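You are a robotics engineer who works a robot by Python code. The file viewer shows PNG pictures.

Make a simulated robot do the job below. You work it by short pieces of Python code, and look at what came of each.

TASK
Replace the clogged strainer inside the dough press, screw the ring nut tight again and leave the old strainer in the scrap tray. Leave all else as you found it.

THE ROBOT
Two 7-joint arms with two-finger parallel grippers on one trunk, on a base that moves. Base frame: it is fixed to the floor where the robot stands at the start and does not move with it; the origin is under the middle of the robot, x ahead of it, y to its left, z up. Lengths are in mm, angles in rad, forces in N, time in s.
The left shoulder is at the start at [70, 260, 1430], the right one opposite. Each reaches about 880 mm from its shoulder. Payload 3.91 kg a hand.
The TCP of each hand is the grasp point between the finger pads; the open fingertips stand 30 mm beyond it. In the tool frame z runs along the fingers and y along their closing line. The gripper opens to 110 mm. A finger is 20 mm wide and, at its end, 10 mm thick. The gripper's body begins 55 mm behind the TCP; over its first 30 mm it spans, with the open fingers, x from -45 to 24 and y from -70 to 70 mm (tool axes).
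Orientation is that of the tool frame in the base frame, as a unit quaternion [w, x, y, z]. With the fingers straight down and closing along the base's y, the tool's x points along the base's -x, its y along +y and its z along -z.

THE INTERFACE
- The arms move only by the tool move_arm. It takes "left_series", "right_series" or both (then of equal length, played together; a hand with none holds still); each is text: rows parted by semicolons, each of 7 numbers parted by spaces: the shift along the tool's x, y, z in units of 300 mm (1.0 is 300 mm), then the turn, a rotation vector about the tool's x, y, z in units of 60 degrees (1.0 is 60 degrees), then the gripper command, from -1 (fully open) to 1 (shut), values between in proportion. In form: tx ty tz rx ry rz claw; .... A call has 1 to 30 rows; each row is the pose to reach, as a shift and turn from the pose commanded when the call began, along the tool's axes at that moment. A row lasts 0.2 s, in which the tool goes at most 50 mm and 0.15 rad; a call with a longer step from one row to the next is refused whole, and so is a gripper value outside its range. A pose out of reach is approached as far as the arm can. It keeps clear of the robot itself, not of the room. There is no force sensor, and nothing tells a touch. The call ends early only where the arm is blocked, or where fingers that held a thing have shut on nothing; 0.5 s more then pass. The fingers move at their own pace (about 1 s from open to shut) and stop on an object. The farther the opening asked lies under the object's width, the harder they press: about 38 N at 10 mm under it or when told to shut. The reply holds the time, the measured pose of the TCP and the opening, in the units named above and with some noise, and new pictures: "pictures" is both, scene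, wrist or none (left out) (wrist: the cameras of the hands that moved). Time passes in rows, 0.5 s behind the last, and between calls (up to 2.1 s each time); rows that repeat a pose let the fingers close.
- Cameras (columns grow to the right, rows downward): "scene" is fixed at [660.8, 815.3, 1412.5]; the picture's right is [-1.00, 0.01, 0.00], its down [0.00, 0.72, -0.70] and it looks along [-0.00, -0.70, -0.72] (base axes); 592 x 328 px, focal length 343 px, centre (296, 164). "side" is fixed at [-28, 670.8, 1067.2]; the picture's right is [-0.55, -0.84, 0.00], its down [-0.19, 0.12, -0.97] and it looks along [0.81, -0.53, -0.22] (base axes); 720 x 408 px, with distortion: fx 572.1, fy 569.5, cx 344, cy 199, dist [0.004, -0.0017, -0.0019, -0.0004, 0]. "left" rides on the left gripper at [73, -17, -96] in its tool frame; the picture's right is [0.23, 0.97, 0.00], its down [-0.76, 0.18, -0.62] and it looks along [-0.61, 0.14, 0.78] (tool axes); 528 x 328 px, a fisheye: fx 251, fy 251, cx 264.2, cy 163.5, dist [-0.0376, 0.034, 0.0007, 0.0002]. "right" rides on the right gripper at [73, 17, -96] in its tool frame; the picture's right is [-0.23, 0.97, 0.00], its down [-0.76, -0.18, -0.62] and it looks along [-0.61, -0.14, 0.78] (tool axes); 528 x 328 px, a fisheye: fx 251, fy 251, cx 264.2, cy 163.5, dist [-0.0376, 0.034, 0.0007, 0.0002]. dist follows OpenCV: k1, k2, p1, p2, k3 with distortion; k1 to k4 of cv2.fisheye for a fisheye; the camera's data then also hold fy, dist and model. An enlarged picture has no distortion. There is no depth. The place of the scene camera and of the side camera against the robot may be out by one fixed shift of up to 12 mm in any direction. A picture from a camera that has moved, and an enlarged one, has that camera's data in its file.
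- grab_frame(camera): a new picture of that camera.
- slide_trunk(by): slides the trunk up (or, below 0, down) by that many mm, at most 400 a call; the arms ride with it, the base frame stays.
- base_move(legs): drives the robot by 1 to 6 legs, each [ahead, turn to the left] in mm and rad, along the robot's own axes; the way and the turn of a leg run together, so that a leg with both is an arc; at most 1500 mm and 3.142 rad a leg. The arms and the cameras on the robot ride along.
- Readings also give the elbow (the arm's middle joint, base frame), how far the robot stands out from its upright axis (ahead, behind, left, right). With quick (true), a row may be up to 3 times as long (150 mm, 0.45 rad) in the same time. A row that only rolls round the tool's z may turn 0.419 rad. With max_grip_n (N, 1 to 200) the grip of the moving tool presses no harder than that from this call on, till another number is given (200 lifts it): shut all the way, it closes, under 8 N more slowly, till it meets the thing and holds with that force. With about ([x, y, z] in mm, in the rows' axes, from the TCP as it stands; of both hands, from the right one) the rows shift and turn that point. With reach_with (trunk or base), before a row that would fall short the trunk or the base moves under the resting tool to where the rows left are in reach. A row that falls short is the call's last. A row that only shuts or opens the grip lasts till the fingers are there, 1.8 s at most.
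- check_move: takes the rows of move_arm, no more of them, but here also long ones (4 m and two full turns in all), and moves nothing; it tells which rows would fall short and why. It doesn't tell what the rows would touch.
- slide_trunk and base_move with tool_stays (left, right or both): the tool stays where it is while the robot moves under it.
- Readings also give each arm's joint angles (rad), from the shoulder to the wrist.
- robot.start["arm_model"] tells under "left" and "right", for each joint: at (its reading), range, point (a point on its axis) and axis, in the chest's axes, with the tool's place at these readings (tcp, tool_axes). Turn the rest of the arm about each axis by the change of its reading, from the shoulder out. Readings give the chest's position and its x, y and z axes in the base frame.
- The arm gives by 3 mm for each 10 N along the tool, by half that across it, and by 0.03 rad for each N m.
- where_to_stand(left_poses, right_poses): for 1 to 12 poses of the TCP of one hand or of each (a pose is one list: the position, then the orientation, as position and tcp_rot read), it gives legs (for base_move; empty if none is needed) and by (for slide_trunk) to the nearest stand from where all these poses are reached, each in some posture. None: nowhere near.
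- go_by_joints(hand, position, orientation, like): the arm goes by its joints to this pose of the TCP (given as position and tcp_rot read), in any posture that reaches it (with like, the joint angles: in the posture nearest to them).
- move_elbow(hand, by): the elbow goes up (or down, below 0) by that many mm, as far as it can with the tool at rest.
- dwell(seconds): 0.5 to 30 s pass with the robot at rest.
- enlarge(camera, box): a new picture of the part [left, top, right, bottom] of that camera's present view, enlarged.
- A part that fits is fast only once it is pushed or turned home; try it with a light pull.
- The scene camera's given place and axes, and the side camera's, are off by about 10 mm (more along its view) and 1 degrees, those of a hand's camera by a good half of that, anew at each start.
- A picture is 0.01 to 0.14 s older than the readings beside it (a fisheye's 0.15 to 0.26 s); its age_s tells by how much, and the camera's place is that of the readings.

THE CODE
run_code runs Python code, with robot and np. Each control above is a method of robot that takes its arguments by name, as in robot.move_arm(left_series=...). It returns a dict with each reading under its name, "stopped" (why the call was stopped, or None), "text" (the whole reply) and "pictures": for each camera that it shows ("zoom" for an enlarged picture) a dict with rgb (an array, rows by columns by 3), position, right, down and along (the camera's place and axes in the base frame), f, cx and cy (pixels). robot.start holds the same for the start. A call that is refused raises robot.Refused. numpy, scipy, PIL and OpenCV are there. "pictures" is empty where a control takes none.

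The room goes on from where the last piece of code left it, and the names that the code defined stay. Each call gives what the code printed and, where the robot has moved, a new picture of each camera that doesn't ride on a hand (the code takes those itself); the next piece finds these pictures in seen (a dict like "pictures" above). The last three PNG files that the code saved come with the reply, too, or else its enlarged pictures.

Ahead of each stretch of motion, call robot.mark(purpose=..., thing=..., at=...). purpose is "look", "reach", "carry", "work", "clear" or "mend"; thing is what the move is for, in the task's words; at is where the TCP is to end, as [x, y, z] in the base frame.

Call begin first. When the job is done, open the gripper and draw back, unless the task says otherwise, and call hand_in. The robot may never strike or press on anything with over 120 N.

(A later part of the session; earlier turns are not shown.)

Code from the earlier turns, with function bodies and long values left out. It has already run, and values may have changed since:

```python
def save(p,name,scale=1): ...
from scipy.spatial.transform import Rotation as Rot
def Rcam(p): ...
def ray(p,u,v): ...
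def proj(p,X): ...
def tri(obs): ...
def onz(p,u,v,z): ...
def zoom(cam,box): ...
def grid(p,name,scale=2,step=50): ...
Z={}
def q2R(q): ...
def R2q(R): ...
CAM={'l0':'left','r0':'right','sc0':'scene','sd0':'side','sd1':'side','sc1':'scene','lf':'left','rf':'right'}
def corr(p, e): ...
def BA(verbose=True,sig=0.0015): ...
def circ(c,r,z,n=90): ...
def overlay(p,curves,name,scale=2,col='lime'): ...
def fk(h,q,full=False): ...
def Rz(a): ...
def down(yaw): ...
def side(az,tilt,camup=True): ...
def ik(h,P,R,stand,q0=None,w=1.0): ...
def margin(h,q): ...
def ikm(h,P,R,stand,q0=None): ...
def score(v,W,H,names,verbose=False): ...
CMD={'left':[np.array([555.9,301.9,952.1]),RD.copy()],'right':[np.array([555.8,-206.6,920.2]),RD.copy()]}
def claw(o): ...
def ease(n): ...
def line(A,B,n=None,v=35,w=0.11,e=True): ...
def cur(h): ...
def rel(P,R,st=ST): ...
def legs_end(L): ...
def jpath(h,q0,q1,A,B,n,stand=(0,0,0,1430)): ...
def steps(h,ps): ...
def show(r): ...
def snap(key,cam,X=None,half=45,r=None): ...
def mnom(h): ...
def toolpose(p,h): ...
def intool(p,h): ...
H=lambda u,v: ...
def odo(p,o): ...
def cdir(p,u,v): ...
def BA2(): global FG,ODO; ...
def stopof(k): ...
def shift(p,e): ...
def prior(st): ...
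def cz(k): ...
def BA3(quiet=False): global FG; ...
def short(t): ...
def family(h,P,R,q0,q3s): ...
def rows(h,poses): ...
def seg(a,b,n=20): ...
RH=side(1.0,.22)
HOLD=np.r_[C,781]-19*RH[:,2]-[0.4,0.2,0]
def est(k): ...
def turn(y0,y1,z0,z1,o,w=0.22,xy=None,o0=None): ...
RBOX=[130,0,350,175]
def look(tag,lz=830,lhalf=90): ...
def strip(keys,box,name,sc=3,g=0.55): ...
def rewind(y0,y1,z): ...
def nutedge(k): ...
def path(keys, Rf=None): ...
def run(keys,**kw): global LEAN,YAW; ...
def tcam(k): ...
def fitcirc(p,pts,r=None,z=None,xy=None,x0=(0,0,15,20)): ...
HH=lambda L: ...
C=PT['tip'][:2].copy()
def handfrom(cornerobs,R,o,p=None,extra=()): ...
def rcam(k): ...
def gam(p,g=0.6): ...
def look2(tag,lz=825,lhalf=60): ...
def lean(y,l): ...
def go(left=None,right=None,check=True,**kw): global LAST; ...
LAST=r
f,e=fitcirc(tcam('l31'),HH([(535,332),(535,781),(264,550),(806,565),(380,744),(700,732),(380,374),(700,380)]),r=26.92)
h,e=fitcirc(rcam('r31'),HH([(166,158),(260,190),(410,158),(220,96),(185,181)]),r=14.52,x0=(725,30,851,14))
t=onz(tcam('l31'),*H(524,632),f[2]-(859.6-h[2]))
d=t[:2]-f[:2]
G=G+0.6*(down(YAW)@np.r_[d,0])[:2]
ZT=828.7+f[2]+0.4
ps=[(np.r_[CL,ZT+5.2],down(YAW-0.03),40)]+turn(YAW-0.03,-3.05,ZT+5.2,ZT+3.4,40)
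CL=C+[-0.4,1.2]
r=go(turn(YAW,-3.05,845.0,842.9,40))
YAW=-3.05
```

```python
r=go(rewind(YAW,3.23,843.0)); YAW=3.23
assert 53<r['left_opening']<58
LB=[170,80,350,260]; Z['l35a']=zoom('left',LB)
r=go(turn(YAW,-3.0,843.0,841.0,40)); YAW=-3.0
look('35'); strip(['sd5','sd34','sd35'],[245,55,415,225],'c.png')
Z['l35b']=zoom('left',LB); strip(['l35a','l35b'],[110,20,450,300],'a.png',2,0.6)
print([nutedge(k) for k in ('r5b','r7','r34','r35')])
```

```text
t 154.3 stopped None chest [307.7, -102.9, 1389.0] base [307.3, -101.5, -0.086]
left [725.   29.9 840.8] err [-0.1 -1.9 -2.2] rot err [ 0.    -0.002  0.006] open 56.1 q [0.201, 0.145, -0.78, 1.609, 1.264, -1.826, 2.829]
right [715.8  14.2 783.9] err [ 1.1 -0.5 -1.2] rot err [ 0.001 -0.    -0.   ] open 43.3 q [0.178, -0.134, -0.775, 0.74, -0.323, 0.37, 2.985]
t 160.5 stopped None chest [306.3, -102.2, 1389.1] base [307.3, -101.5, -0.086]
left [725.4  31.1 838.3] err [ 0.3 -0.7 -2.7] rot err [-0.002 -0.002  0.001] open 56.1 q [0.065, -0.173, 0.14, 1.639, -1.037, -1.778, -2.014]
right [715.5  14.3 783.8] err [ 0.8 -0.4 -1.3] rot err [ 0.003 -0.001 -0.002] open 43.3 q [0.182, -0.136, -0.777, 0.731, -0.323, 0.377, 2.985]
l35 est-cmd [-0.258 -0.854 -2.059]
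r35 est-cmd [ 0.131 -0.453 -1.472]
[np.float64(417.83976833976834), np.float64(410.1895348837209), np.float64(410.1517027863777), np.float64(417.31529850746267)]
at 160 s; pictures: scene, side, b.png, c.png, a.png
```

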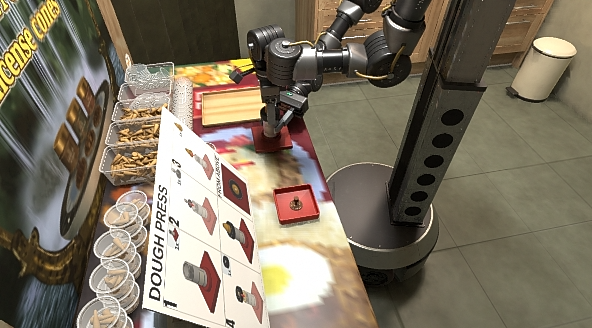

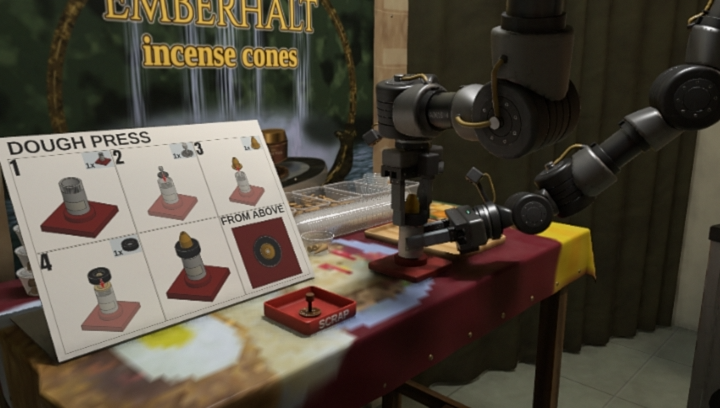

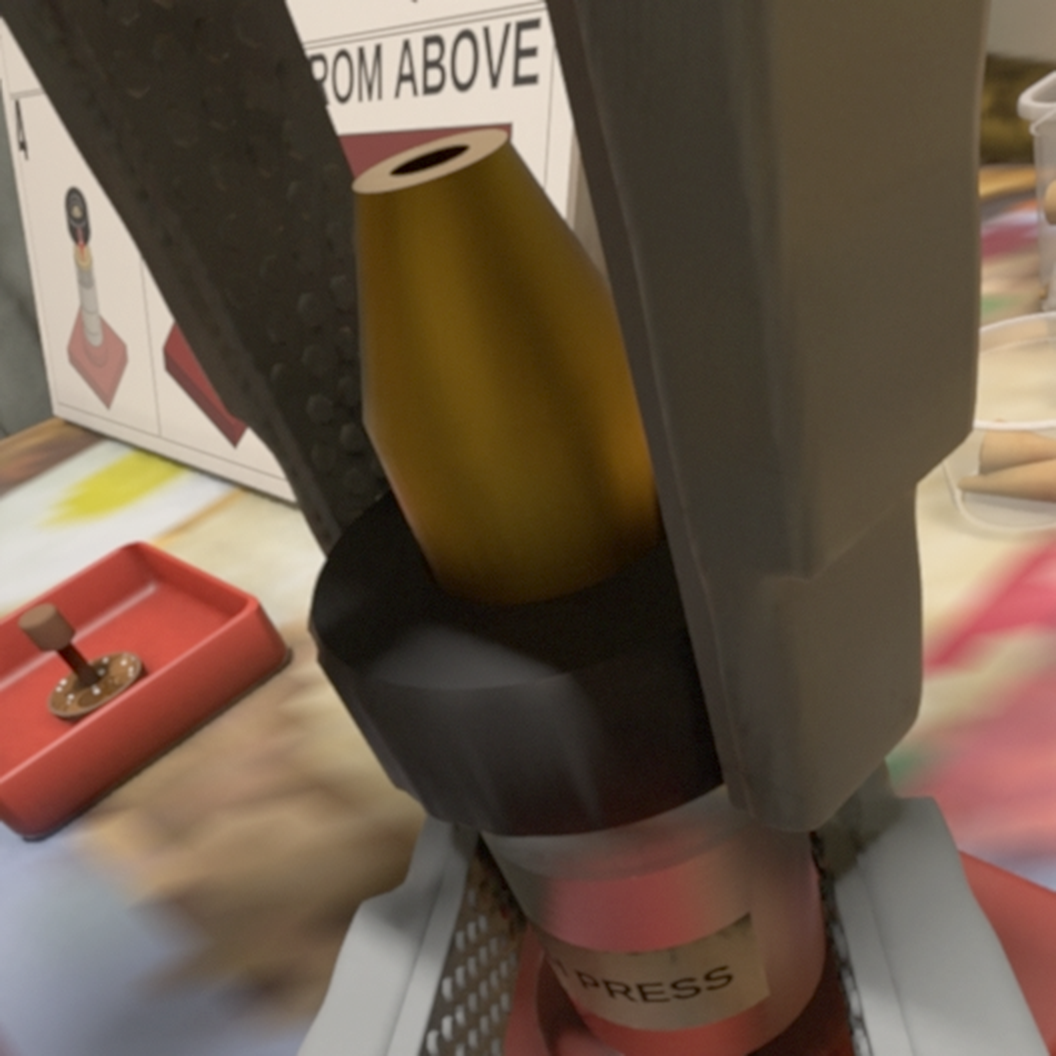

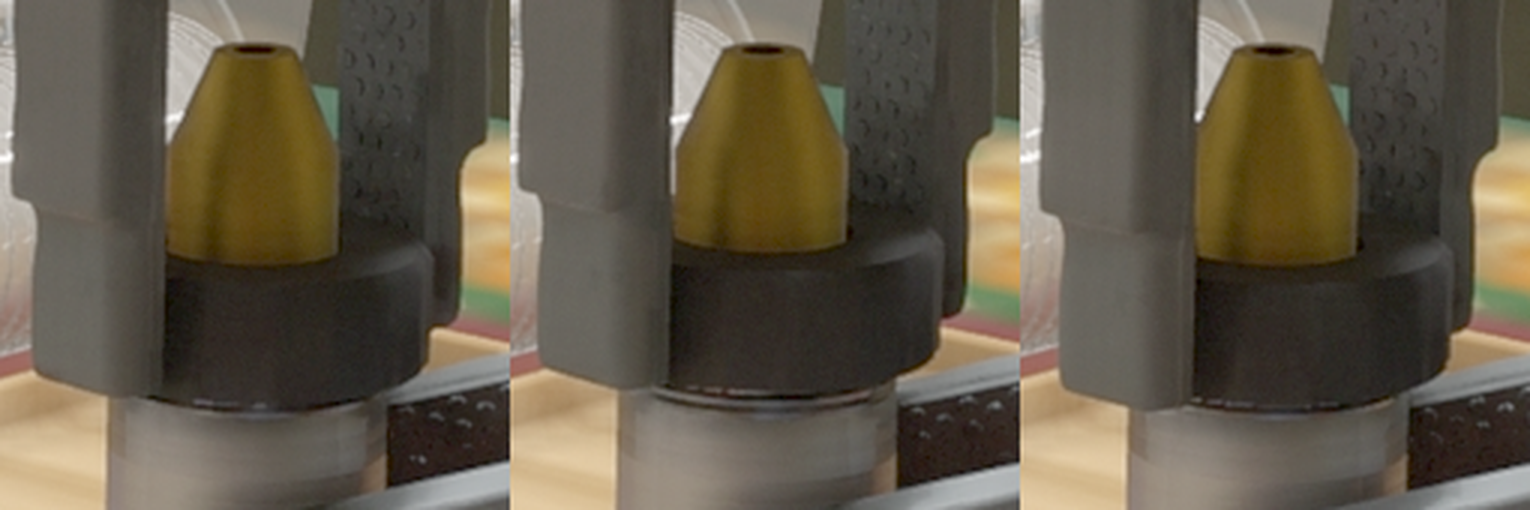

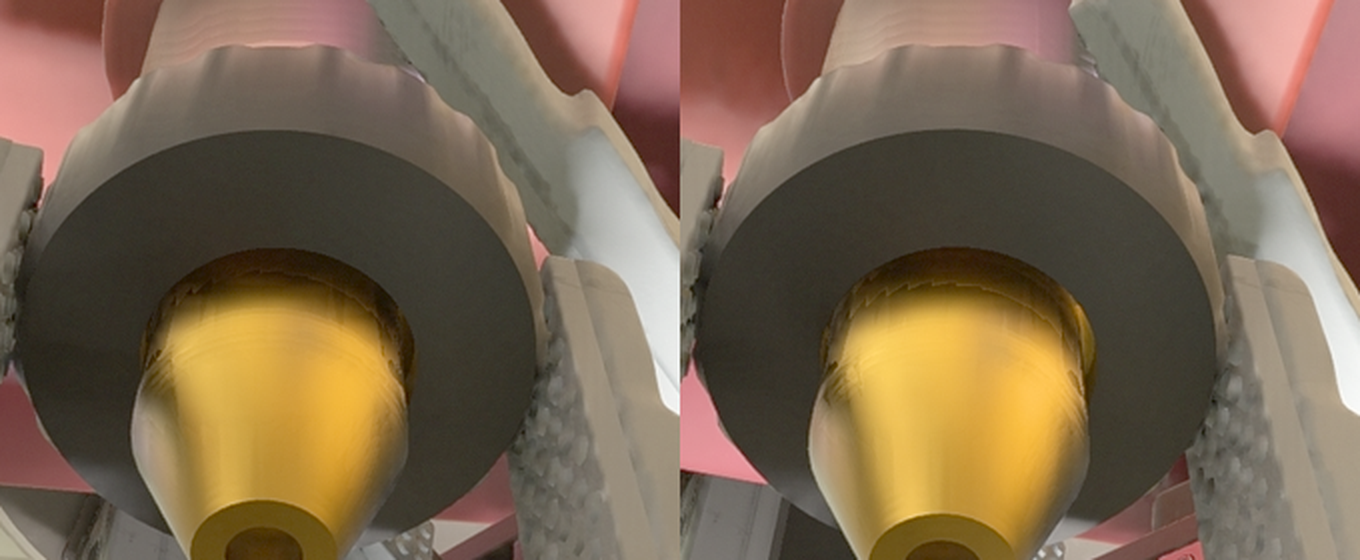

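```python
r=go(turn(YAW,-3.42,841.0,840.3,40,w=0.08)); YAW=-3.42
look('36'); strip(['sd5','sd35','sd36'],[245,55,415,225],'c.png')
Z['l36b']=zoom('left',LB); strip(['l35b','l36b'],[110,20,450,300],'a.png',2,0.6)
print([nutedge(k) for k in ('r5b','r35','r36')], Rot.from_matrix(est('l36')[1]@CMD['left'][1].T).as_rotvec())
print([l for l in LAST['text'].split('\n') if 'allow' in l])
```

```text
t 162.0 stopped None chest [306.4, -102.5, 1389.6] base [307.3, -101.5, -0.086]
left [725.3  31.1 838.2] err [ 0.2 -0.7 -2.1] rot err [-0.001 -0.004  0.01 ] open 56.0 q [0.063, -0.171, 0.138, 1.639, -1.037, -1.775, -2.424]
right [716.9  14.6 785.1] err [ 2.2 -0.1 -0. ] rot err [ 0.003 -0.001 -0.01 ] open 43.3 q [0.176, -0.138, -0.773, 0.731, -0.318, 0.379, 2.981]
l36 est-cmd [-0.182 -0.388 -1.814]
r36 est-cmd [ 0.399  0.15  -0.948]
[np.float64(417.83976833976834), np.float64(417.31529850746267), np.float64(417.9782608695652)] [-0.001 -0.002  0.009]
["left joints allow a turn about the tool's z of: [0.0, -6.283]"]
at 162 s; pictures: scene, side, b.png, c.png, a.png
```

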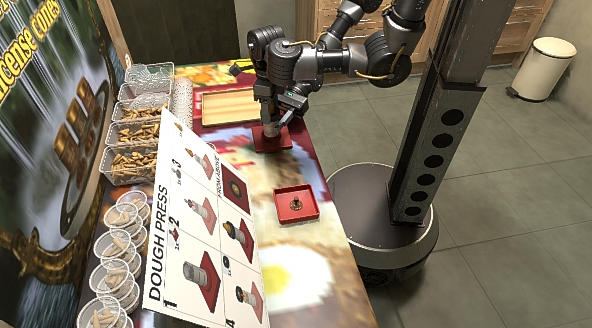

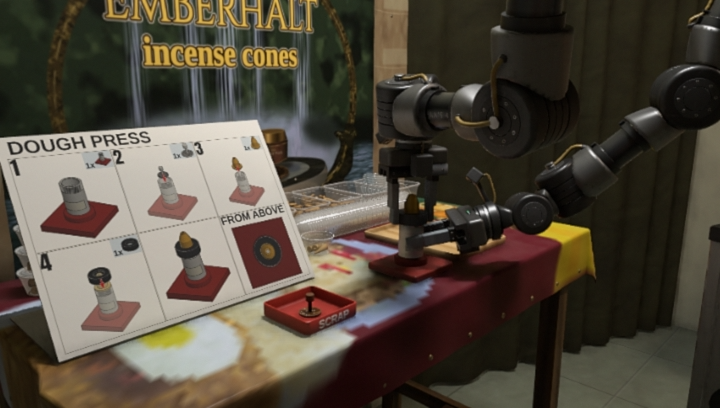

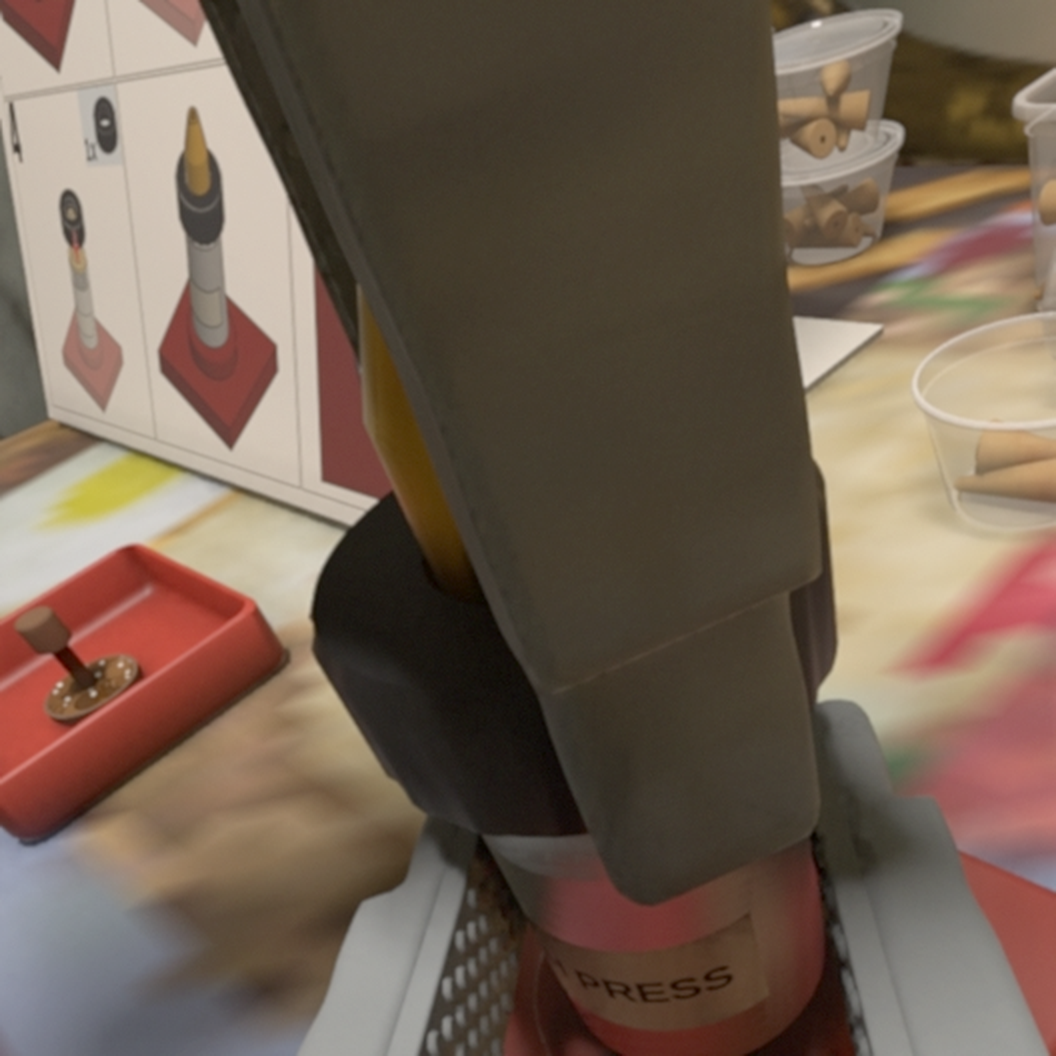

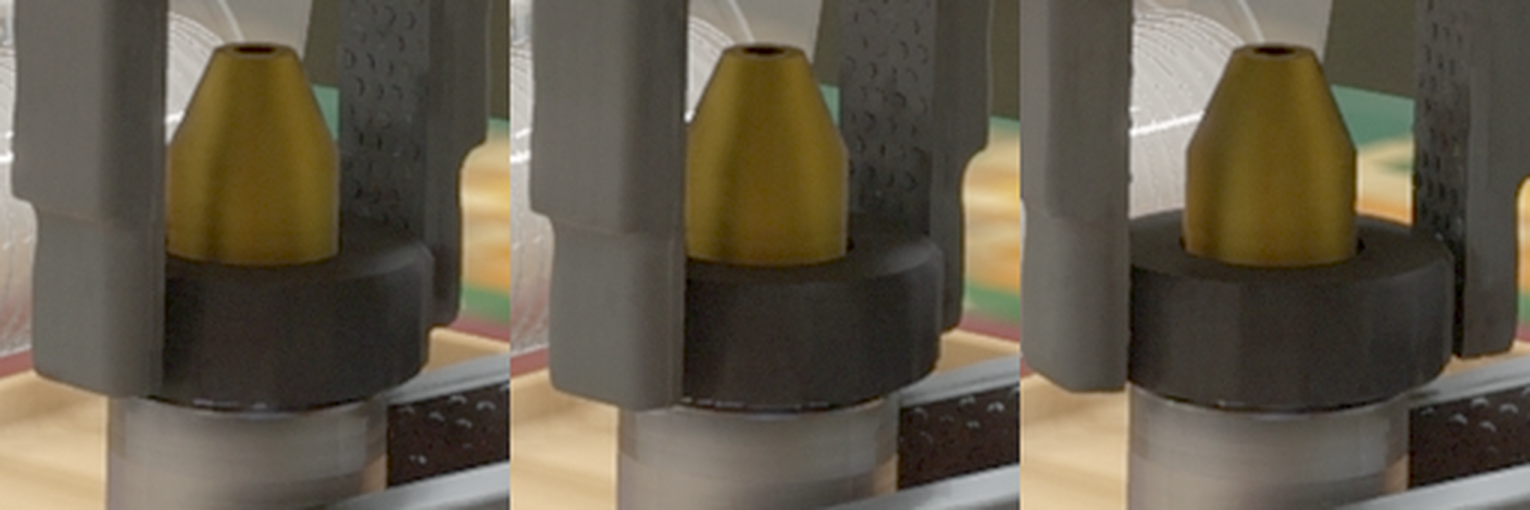

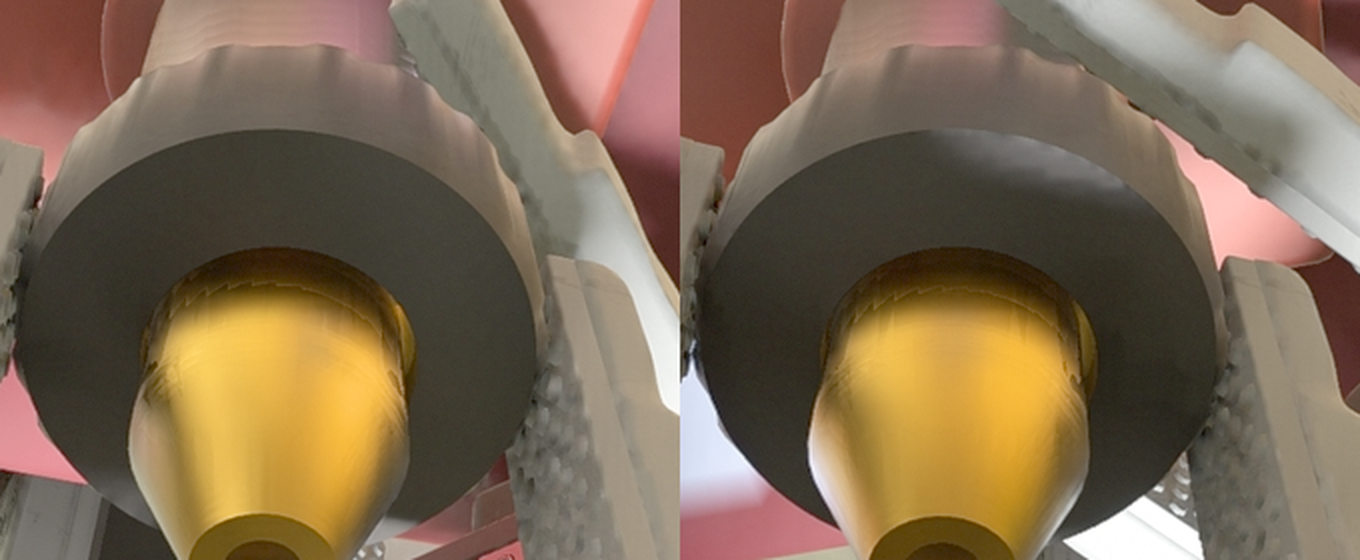

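```python
r=go(turn(YAW,-3.56,840.3,840.0,40,w=0.05)); YAW=-3.56
look('37'); save(gam(Z['sd37'],.7),'c.png',2)
Z['l37b']=zoom('left',LB); strip(['l36b','l37b'],[110,20,450,300],'a.png',2,0.6)
print([nutedge(k) for k in ('r5b','r36','r37')], [Rot.from_matrix(est(k)[1]@CMD[CAM[k]][1].T).as_rotvec() for k in ('l37','r37')])
```

```text
t 162.9 stopped None chest [306.3, -102.4, 1389.6] base [307.2, -101.5, -0.086]
left [725.5  31.1 838.2] err [ 0.4 -0.7 -1.8] rot err [0.    0.    0.026] open 56.0 q [0.065, -0.171, 0.138, 1.635, -1.037, -1.778, -2.55]
right [716.9  14.6 785. ] err [ 2.2 -0.1 -0.1] rot err [ 0.002  0.    -0.013] open 43.3 q [0.176, -0.14, -0.771, 0.731, -0.316, 0.377, 2.981]
l37 est-cmd [-0.18  -0.461 -1.307]
r37 est-cmd [ 0.448  0.204 -1.02 ]
[np.float64(417.83976833976834), np.float64(417.9782608695652), np.float64(418.77777777777777)] [array([0.   , 0.001, 0.026]), array([ 0.001,  0.   , -0.012])]
at 163 s; pictures: scene, side, b.png, c.png, a.png
```

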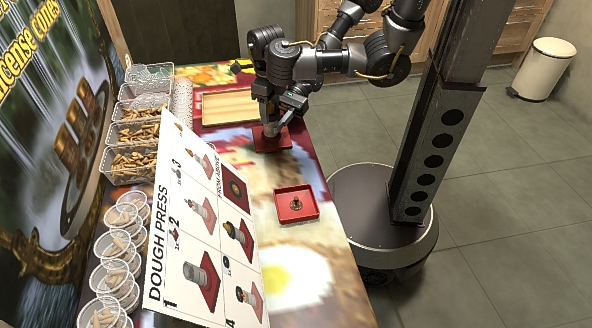

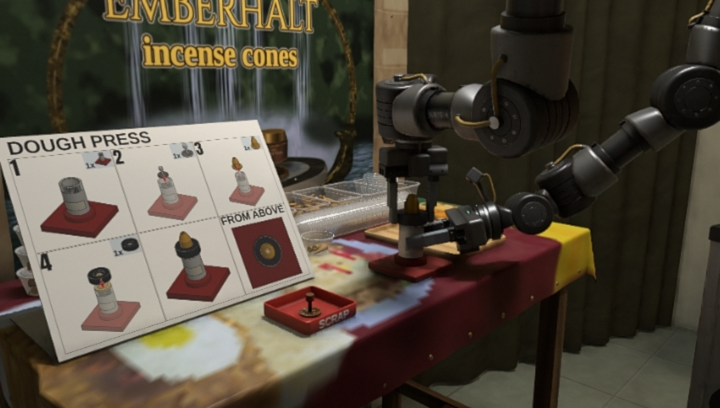

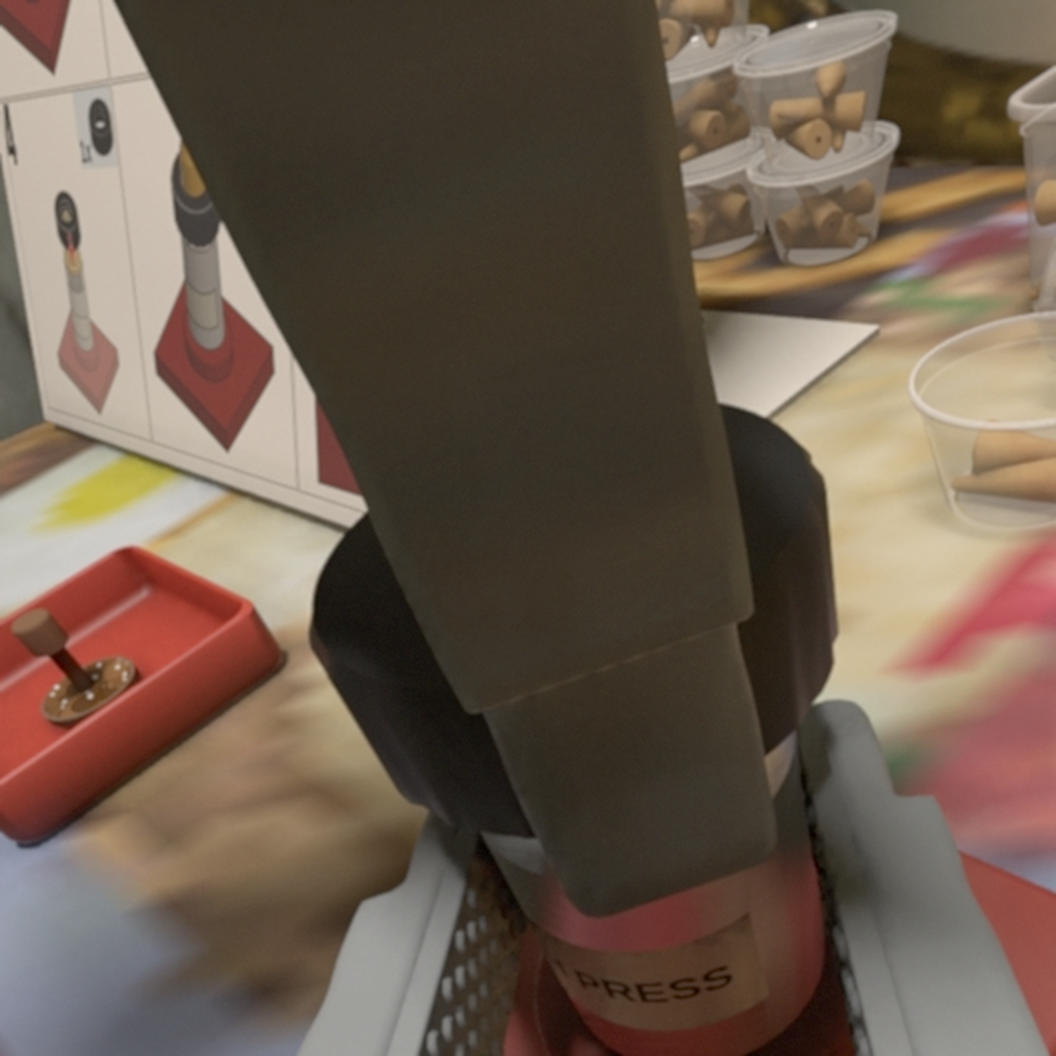

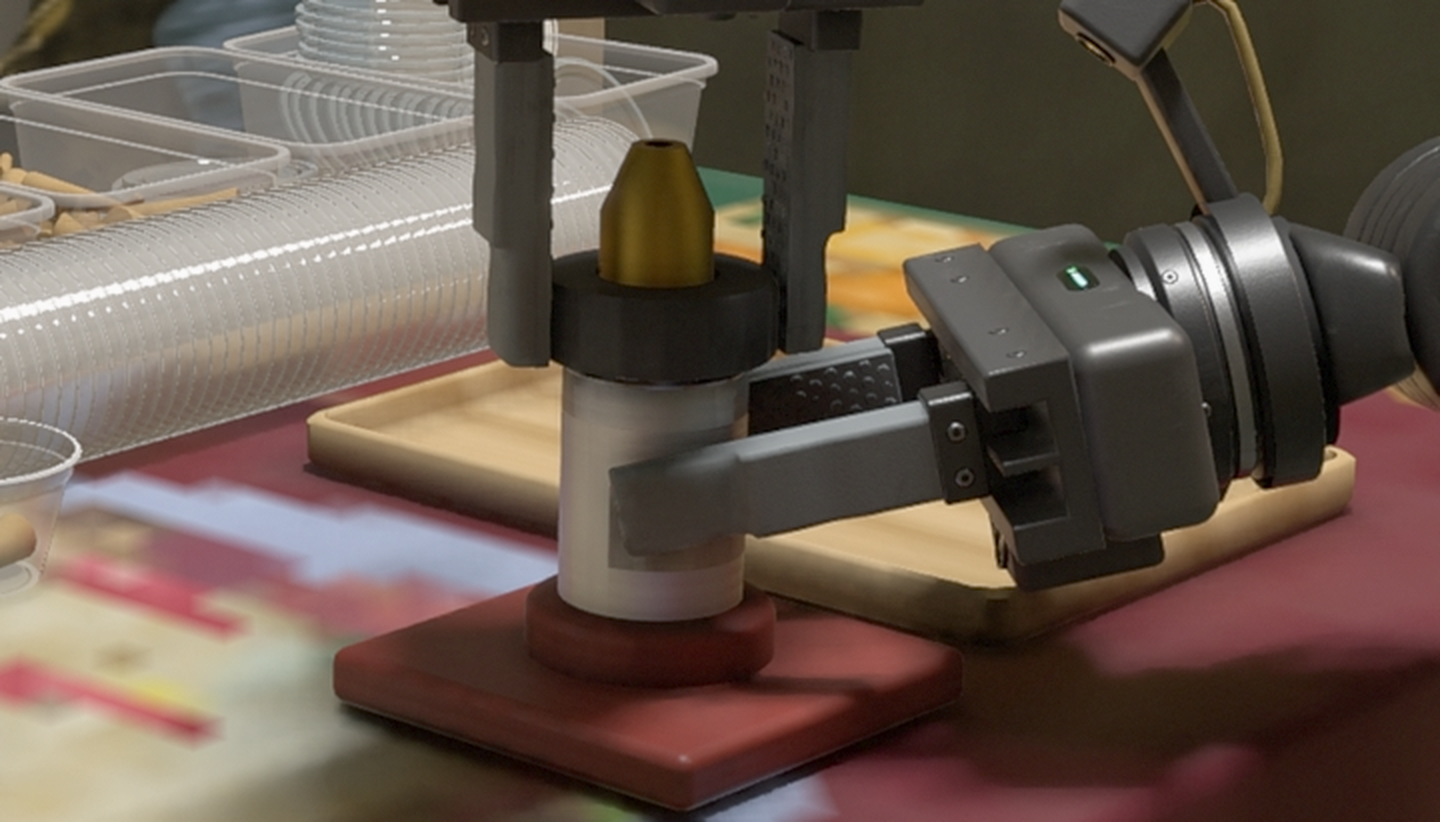

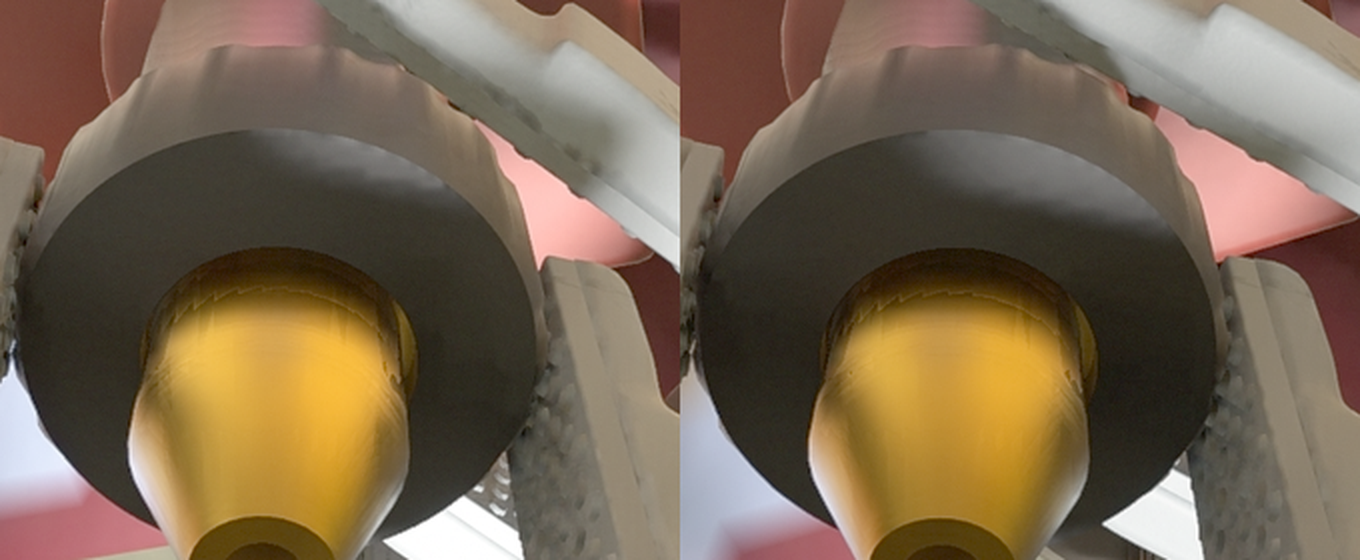

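```python
r=go(turn(YAW,-3.64,840.0,840.0,40,w=0.03)); YAW=-3.64
look('38'); save(gam(Z['sd38'],.7),'c.png',2)
Z['l38b']=zoom('left',LB); strip(['l37b','l38b'],[110,20,450,300],'a.png',2,0.6)
print([Rot.from_matrix(est(k)[1]@CMD[CAM[k]][1].T).as_rotvec() for k in ('l38','r38')])
```

```text
t 163.8 stopped None chest [306.8, -103.1, 1391.1] base [307.3, -101.5, -0.086]
left [726.4  30.  839.3] err [ 1.3 -1.8 -0.7] rot err [-0.002 -0.001  0.028] open 56.0 q [0.072, -0.176, 0.15, 1.628, -1.066, -1.778, -2.609]
right [717.   14.6 785. ] err [ 2.3 -0.1 -0.1] rot err [ 0.002 -0.002 -0.011] open 43.3 q [0.178, -0.14, -0.773, 0.728, -0.316, 0.38, 2.983]
l38 est-cmd [ 0.556 -1.331 -0.843]
r38 est-cmd [ 0.521  0.152 -1.039]
[array([-0.002, -0.002,  0.028]), array([ 0.001, -0.001, -0.011])]
at 164 s; pictures: scene, side, b.png, c.png, a.png
```

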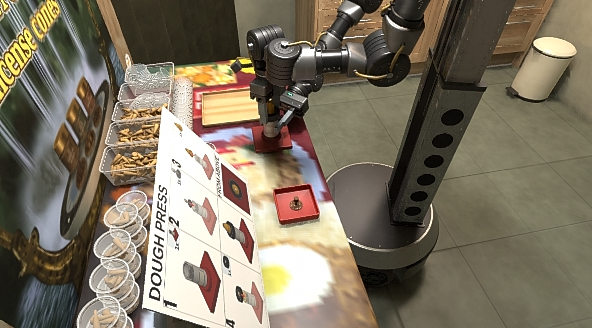

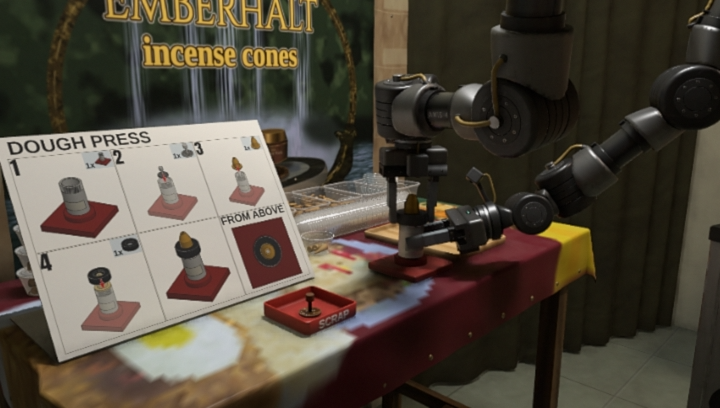

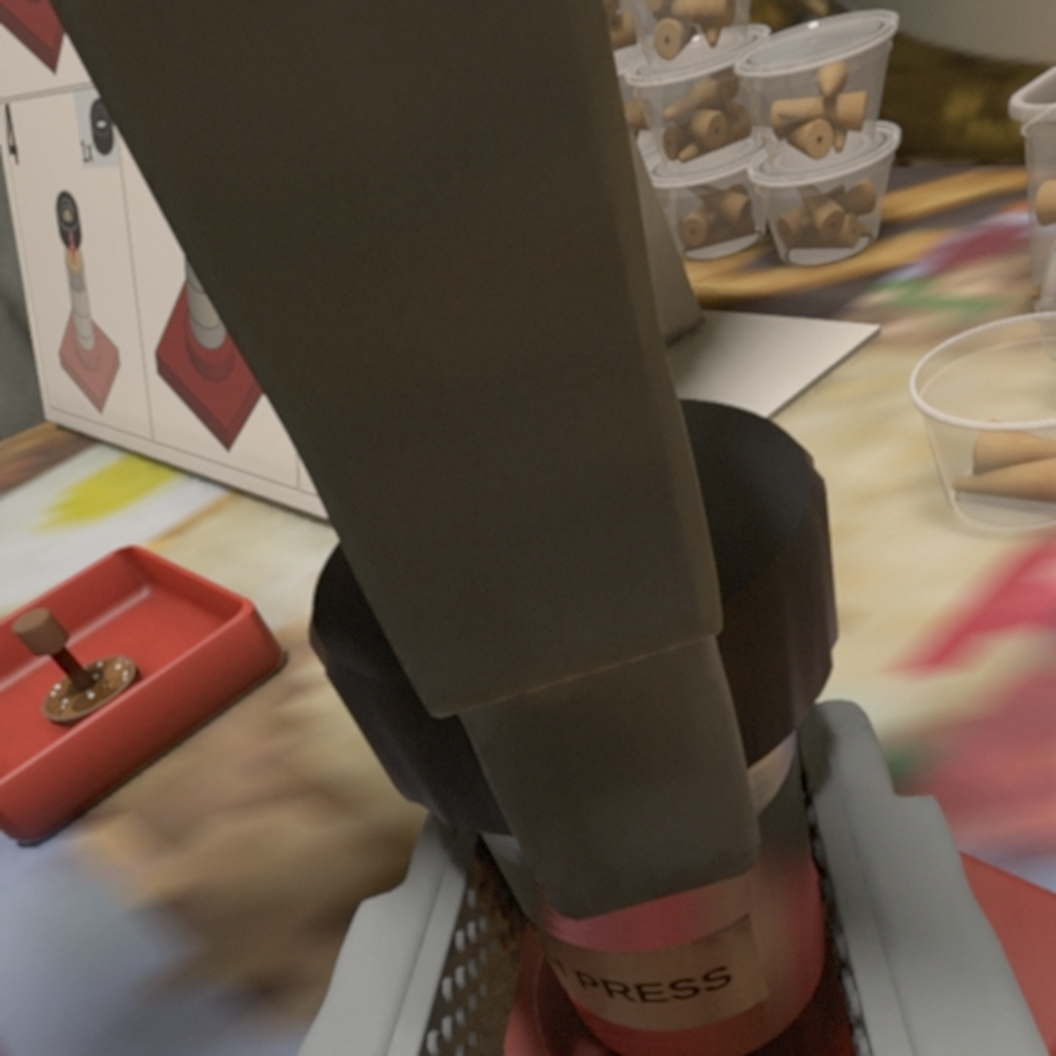

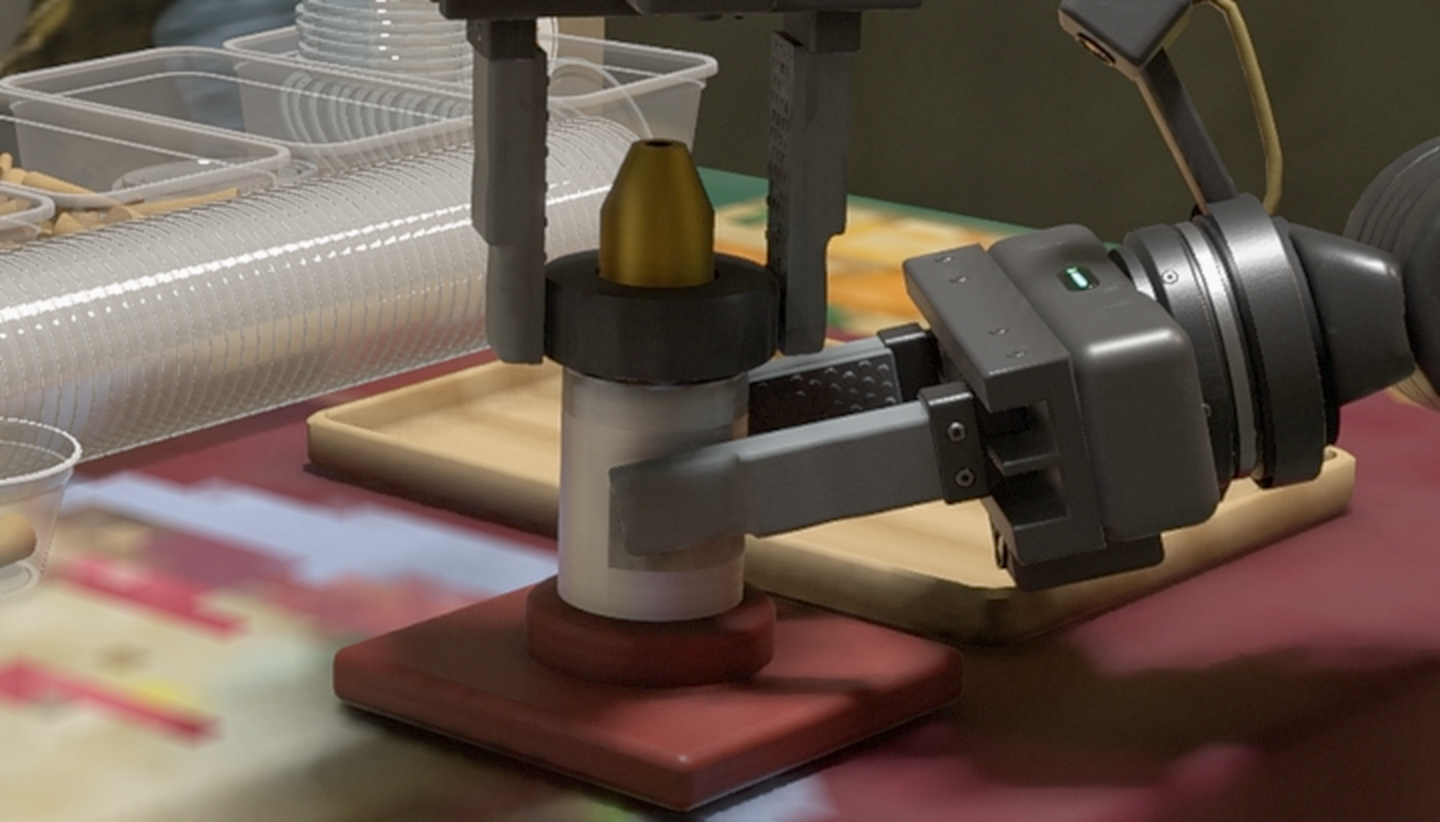

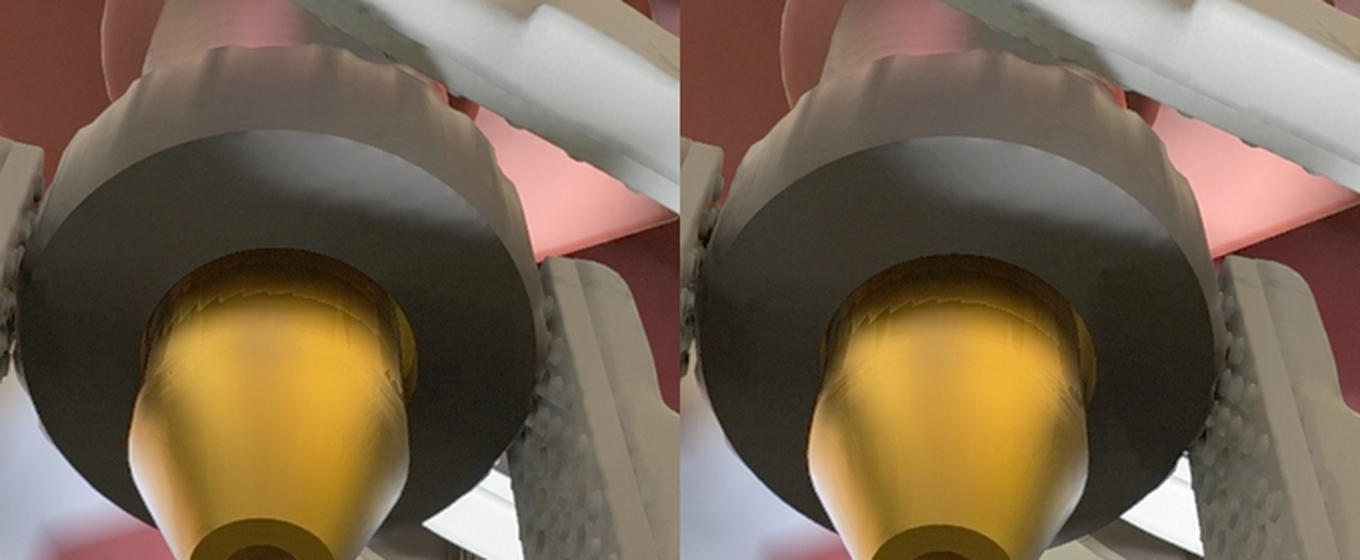

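```python
robot.mark(purpose='clear',thing='dough press',at=[680,150,905])
keys=[(2,*CL,840,-3.62,80),(5,CL[0],CL[1]+4,893,-3.1,90),(7,680,150,903,-2.5,100)]
pl=path(keys); print(steps('left',pl),[p[0].round().tolist() for p in pl])
back=HOLD-125*RH[:,2]
pr=[(HOLD,RH,28),(HOLD,RH,50),(HOLD,RH,70),(HOLD,RH,75)]+line((HOLD,RH,75),(back,RH,95),n=len(pl)-4)
r=go(pl,pr); YAW=-2.5
Z['sdE']=zoom('side',[355,185,515,285]); strip(['sd0','sdE'],[70,20,450,411],'a.png',2,0.7)
z=zoom('scene',[170,70,350,235]); save(z,'b.png',2)
snap('r39','right',[*C,800],80); save(gam(Z['r39'],.7),'c.png',2)
```

```text
(np.float64(25.852279153723238), 0.13129522804772756) [[725.0, 32.0, 840.0], [725.0, 32.0, 840.0], [725.0, 32.0, 845.0], [725.0, 32.0, 857.0], [725.0, 33.0, 872.0], [725.0, 34.0, 886.0], [725.0, 36.0, 893.0], [723.0, 43.0, 895.0], [716.0, 60.0, 898.0], [707.0, 82.0, 900.0], [698.0, 106.0, 901.0], [689.0, 128.0, 902.0], [683.0, 144.0, 903.0], [680.0, 150.0, 903.0]]
t 167.8 stopped None chest [307.7, -104.1, 1391.0] base [307.3, -101.5, -0.086]
left [680.2 149.7 901.9] err [ 0.2 -0.3 -1.1] rot err [ 0.004 -0.001 -0.003] open 100.2 q [-0.105, -0.15, 0.281, 2.066, -0.332, -1.941, -2.4]
right [649.2 -88.  813.2] err [ 0.4 -0.   0.8] rot err [0.003 0.006 0.001] open 93.6 q [-0.145, 0.038, -0.394, 1.258, -0.672, 0.129, 2.841]
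at 168 s; pictures: scene, side, a.png, b.png, c.png
```

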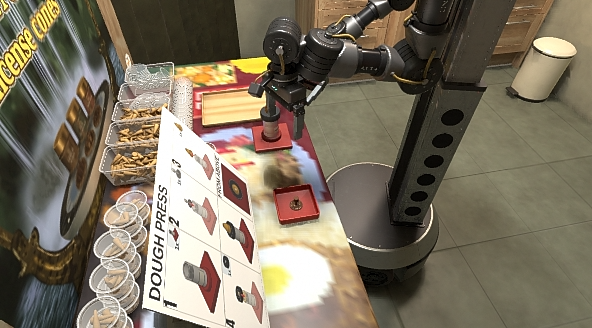

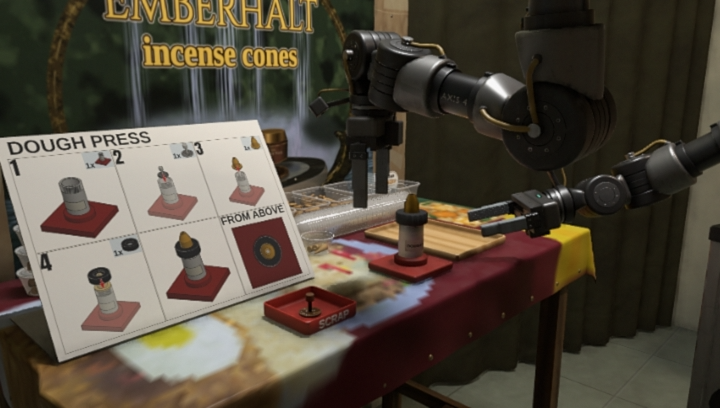

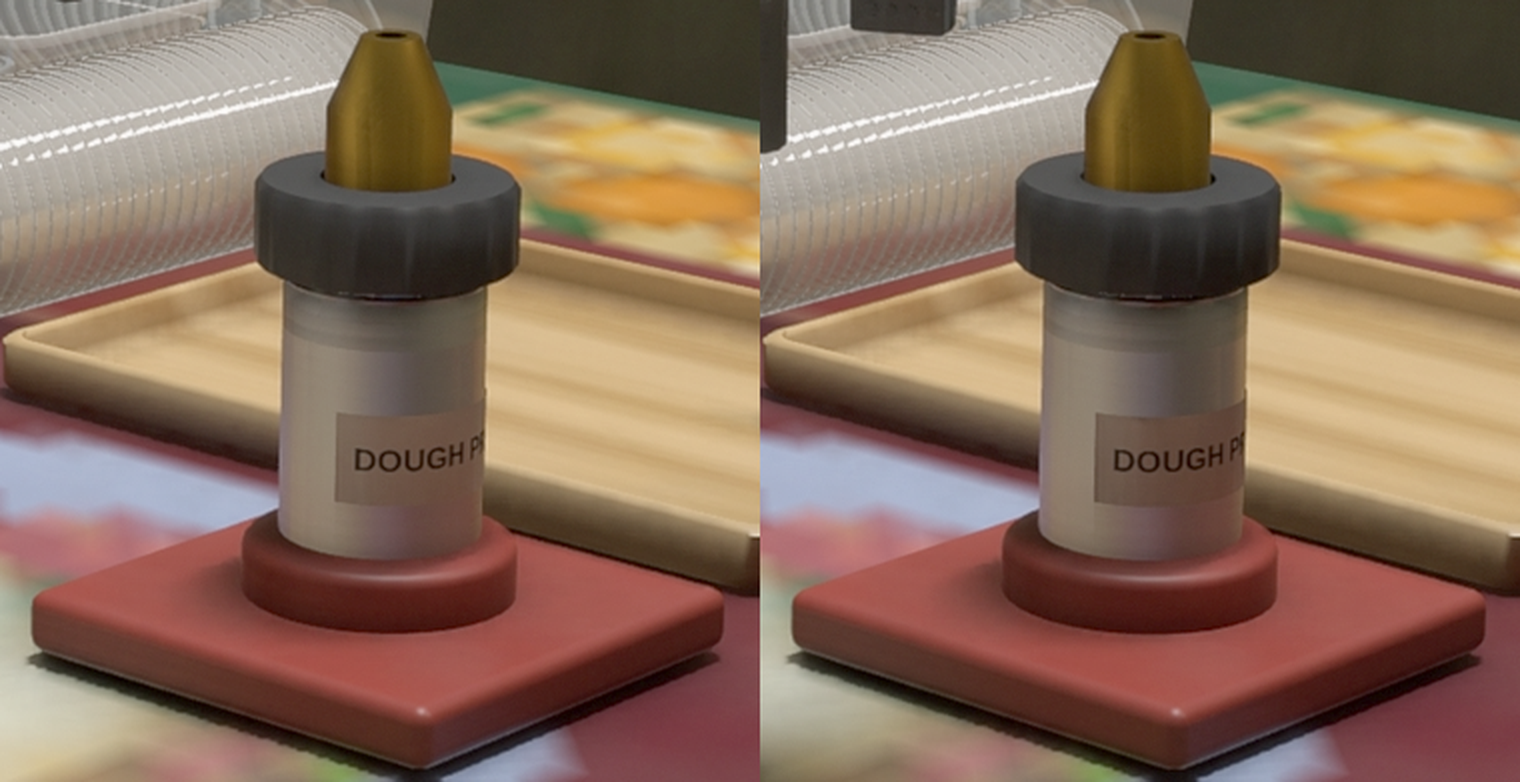

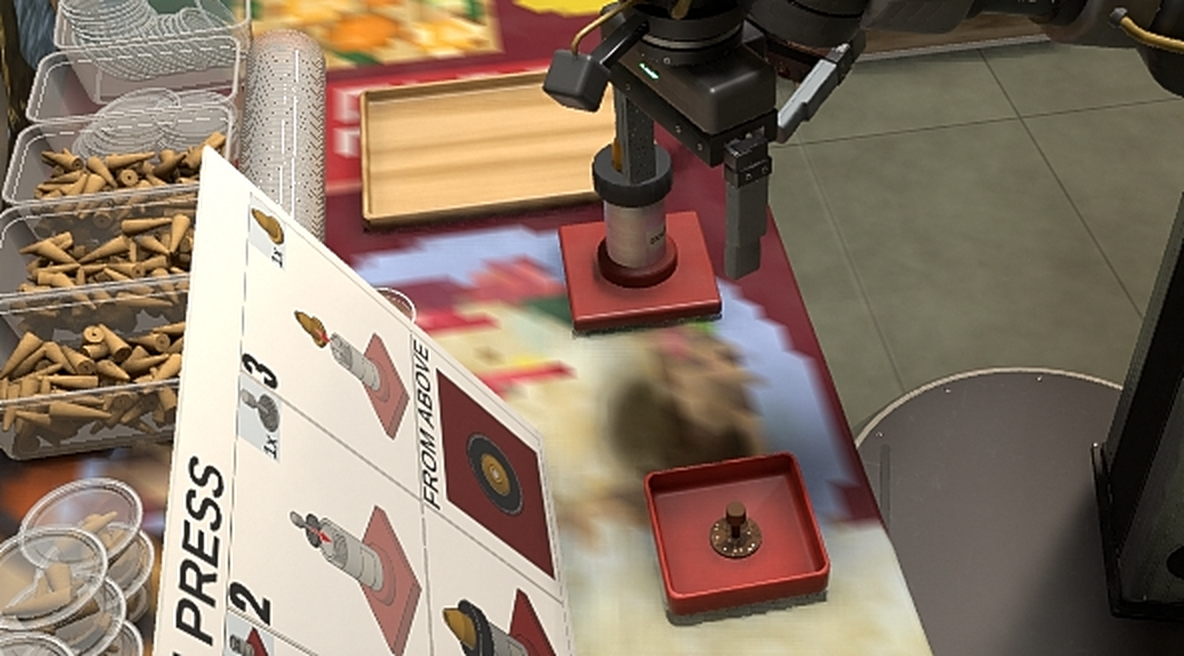

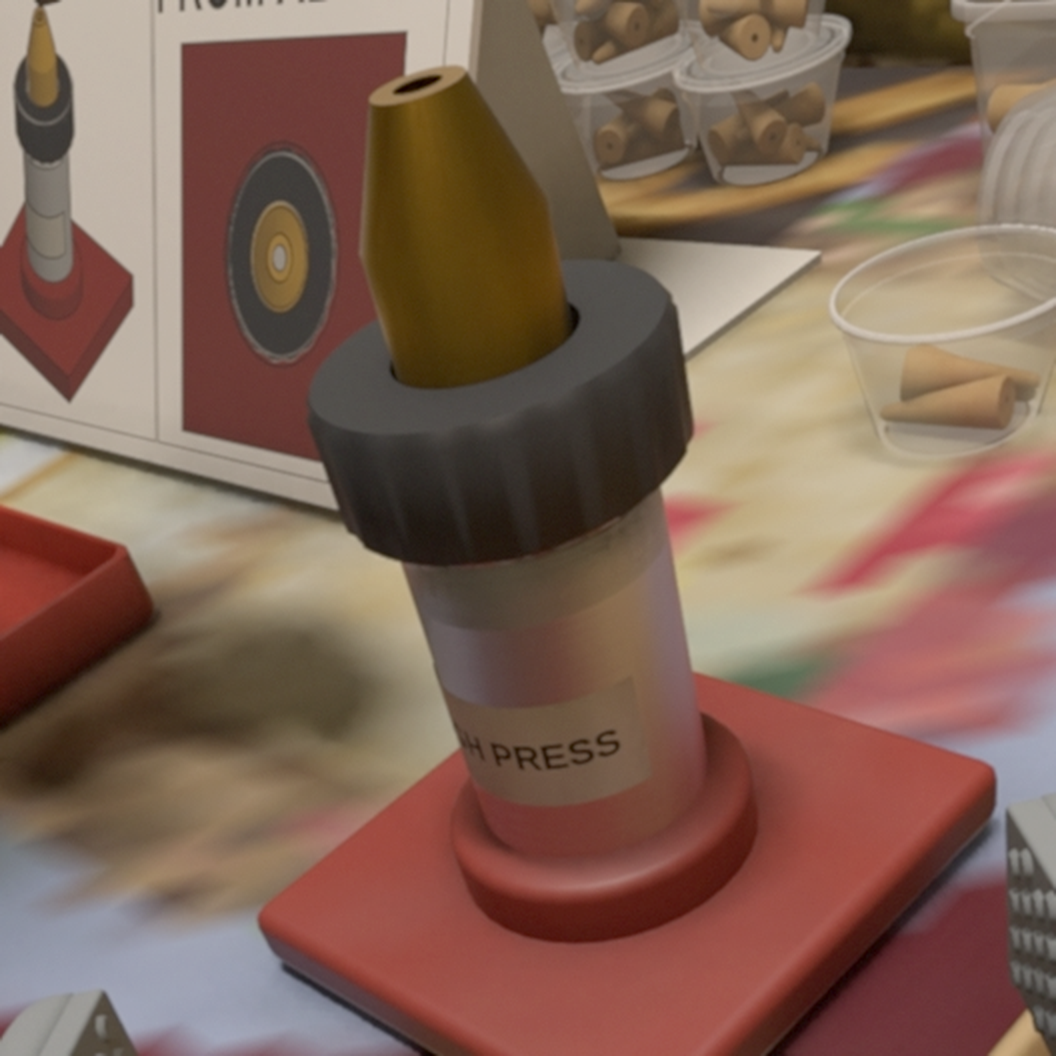

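Request:
hand_in()

```text
Handed in.
```

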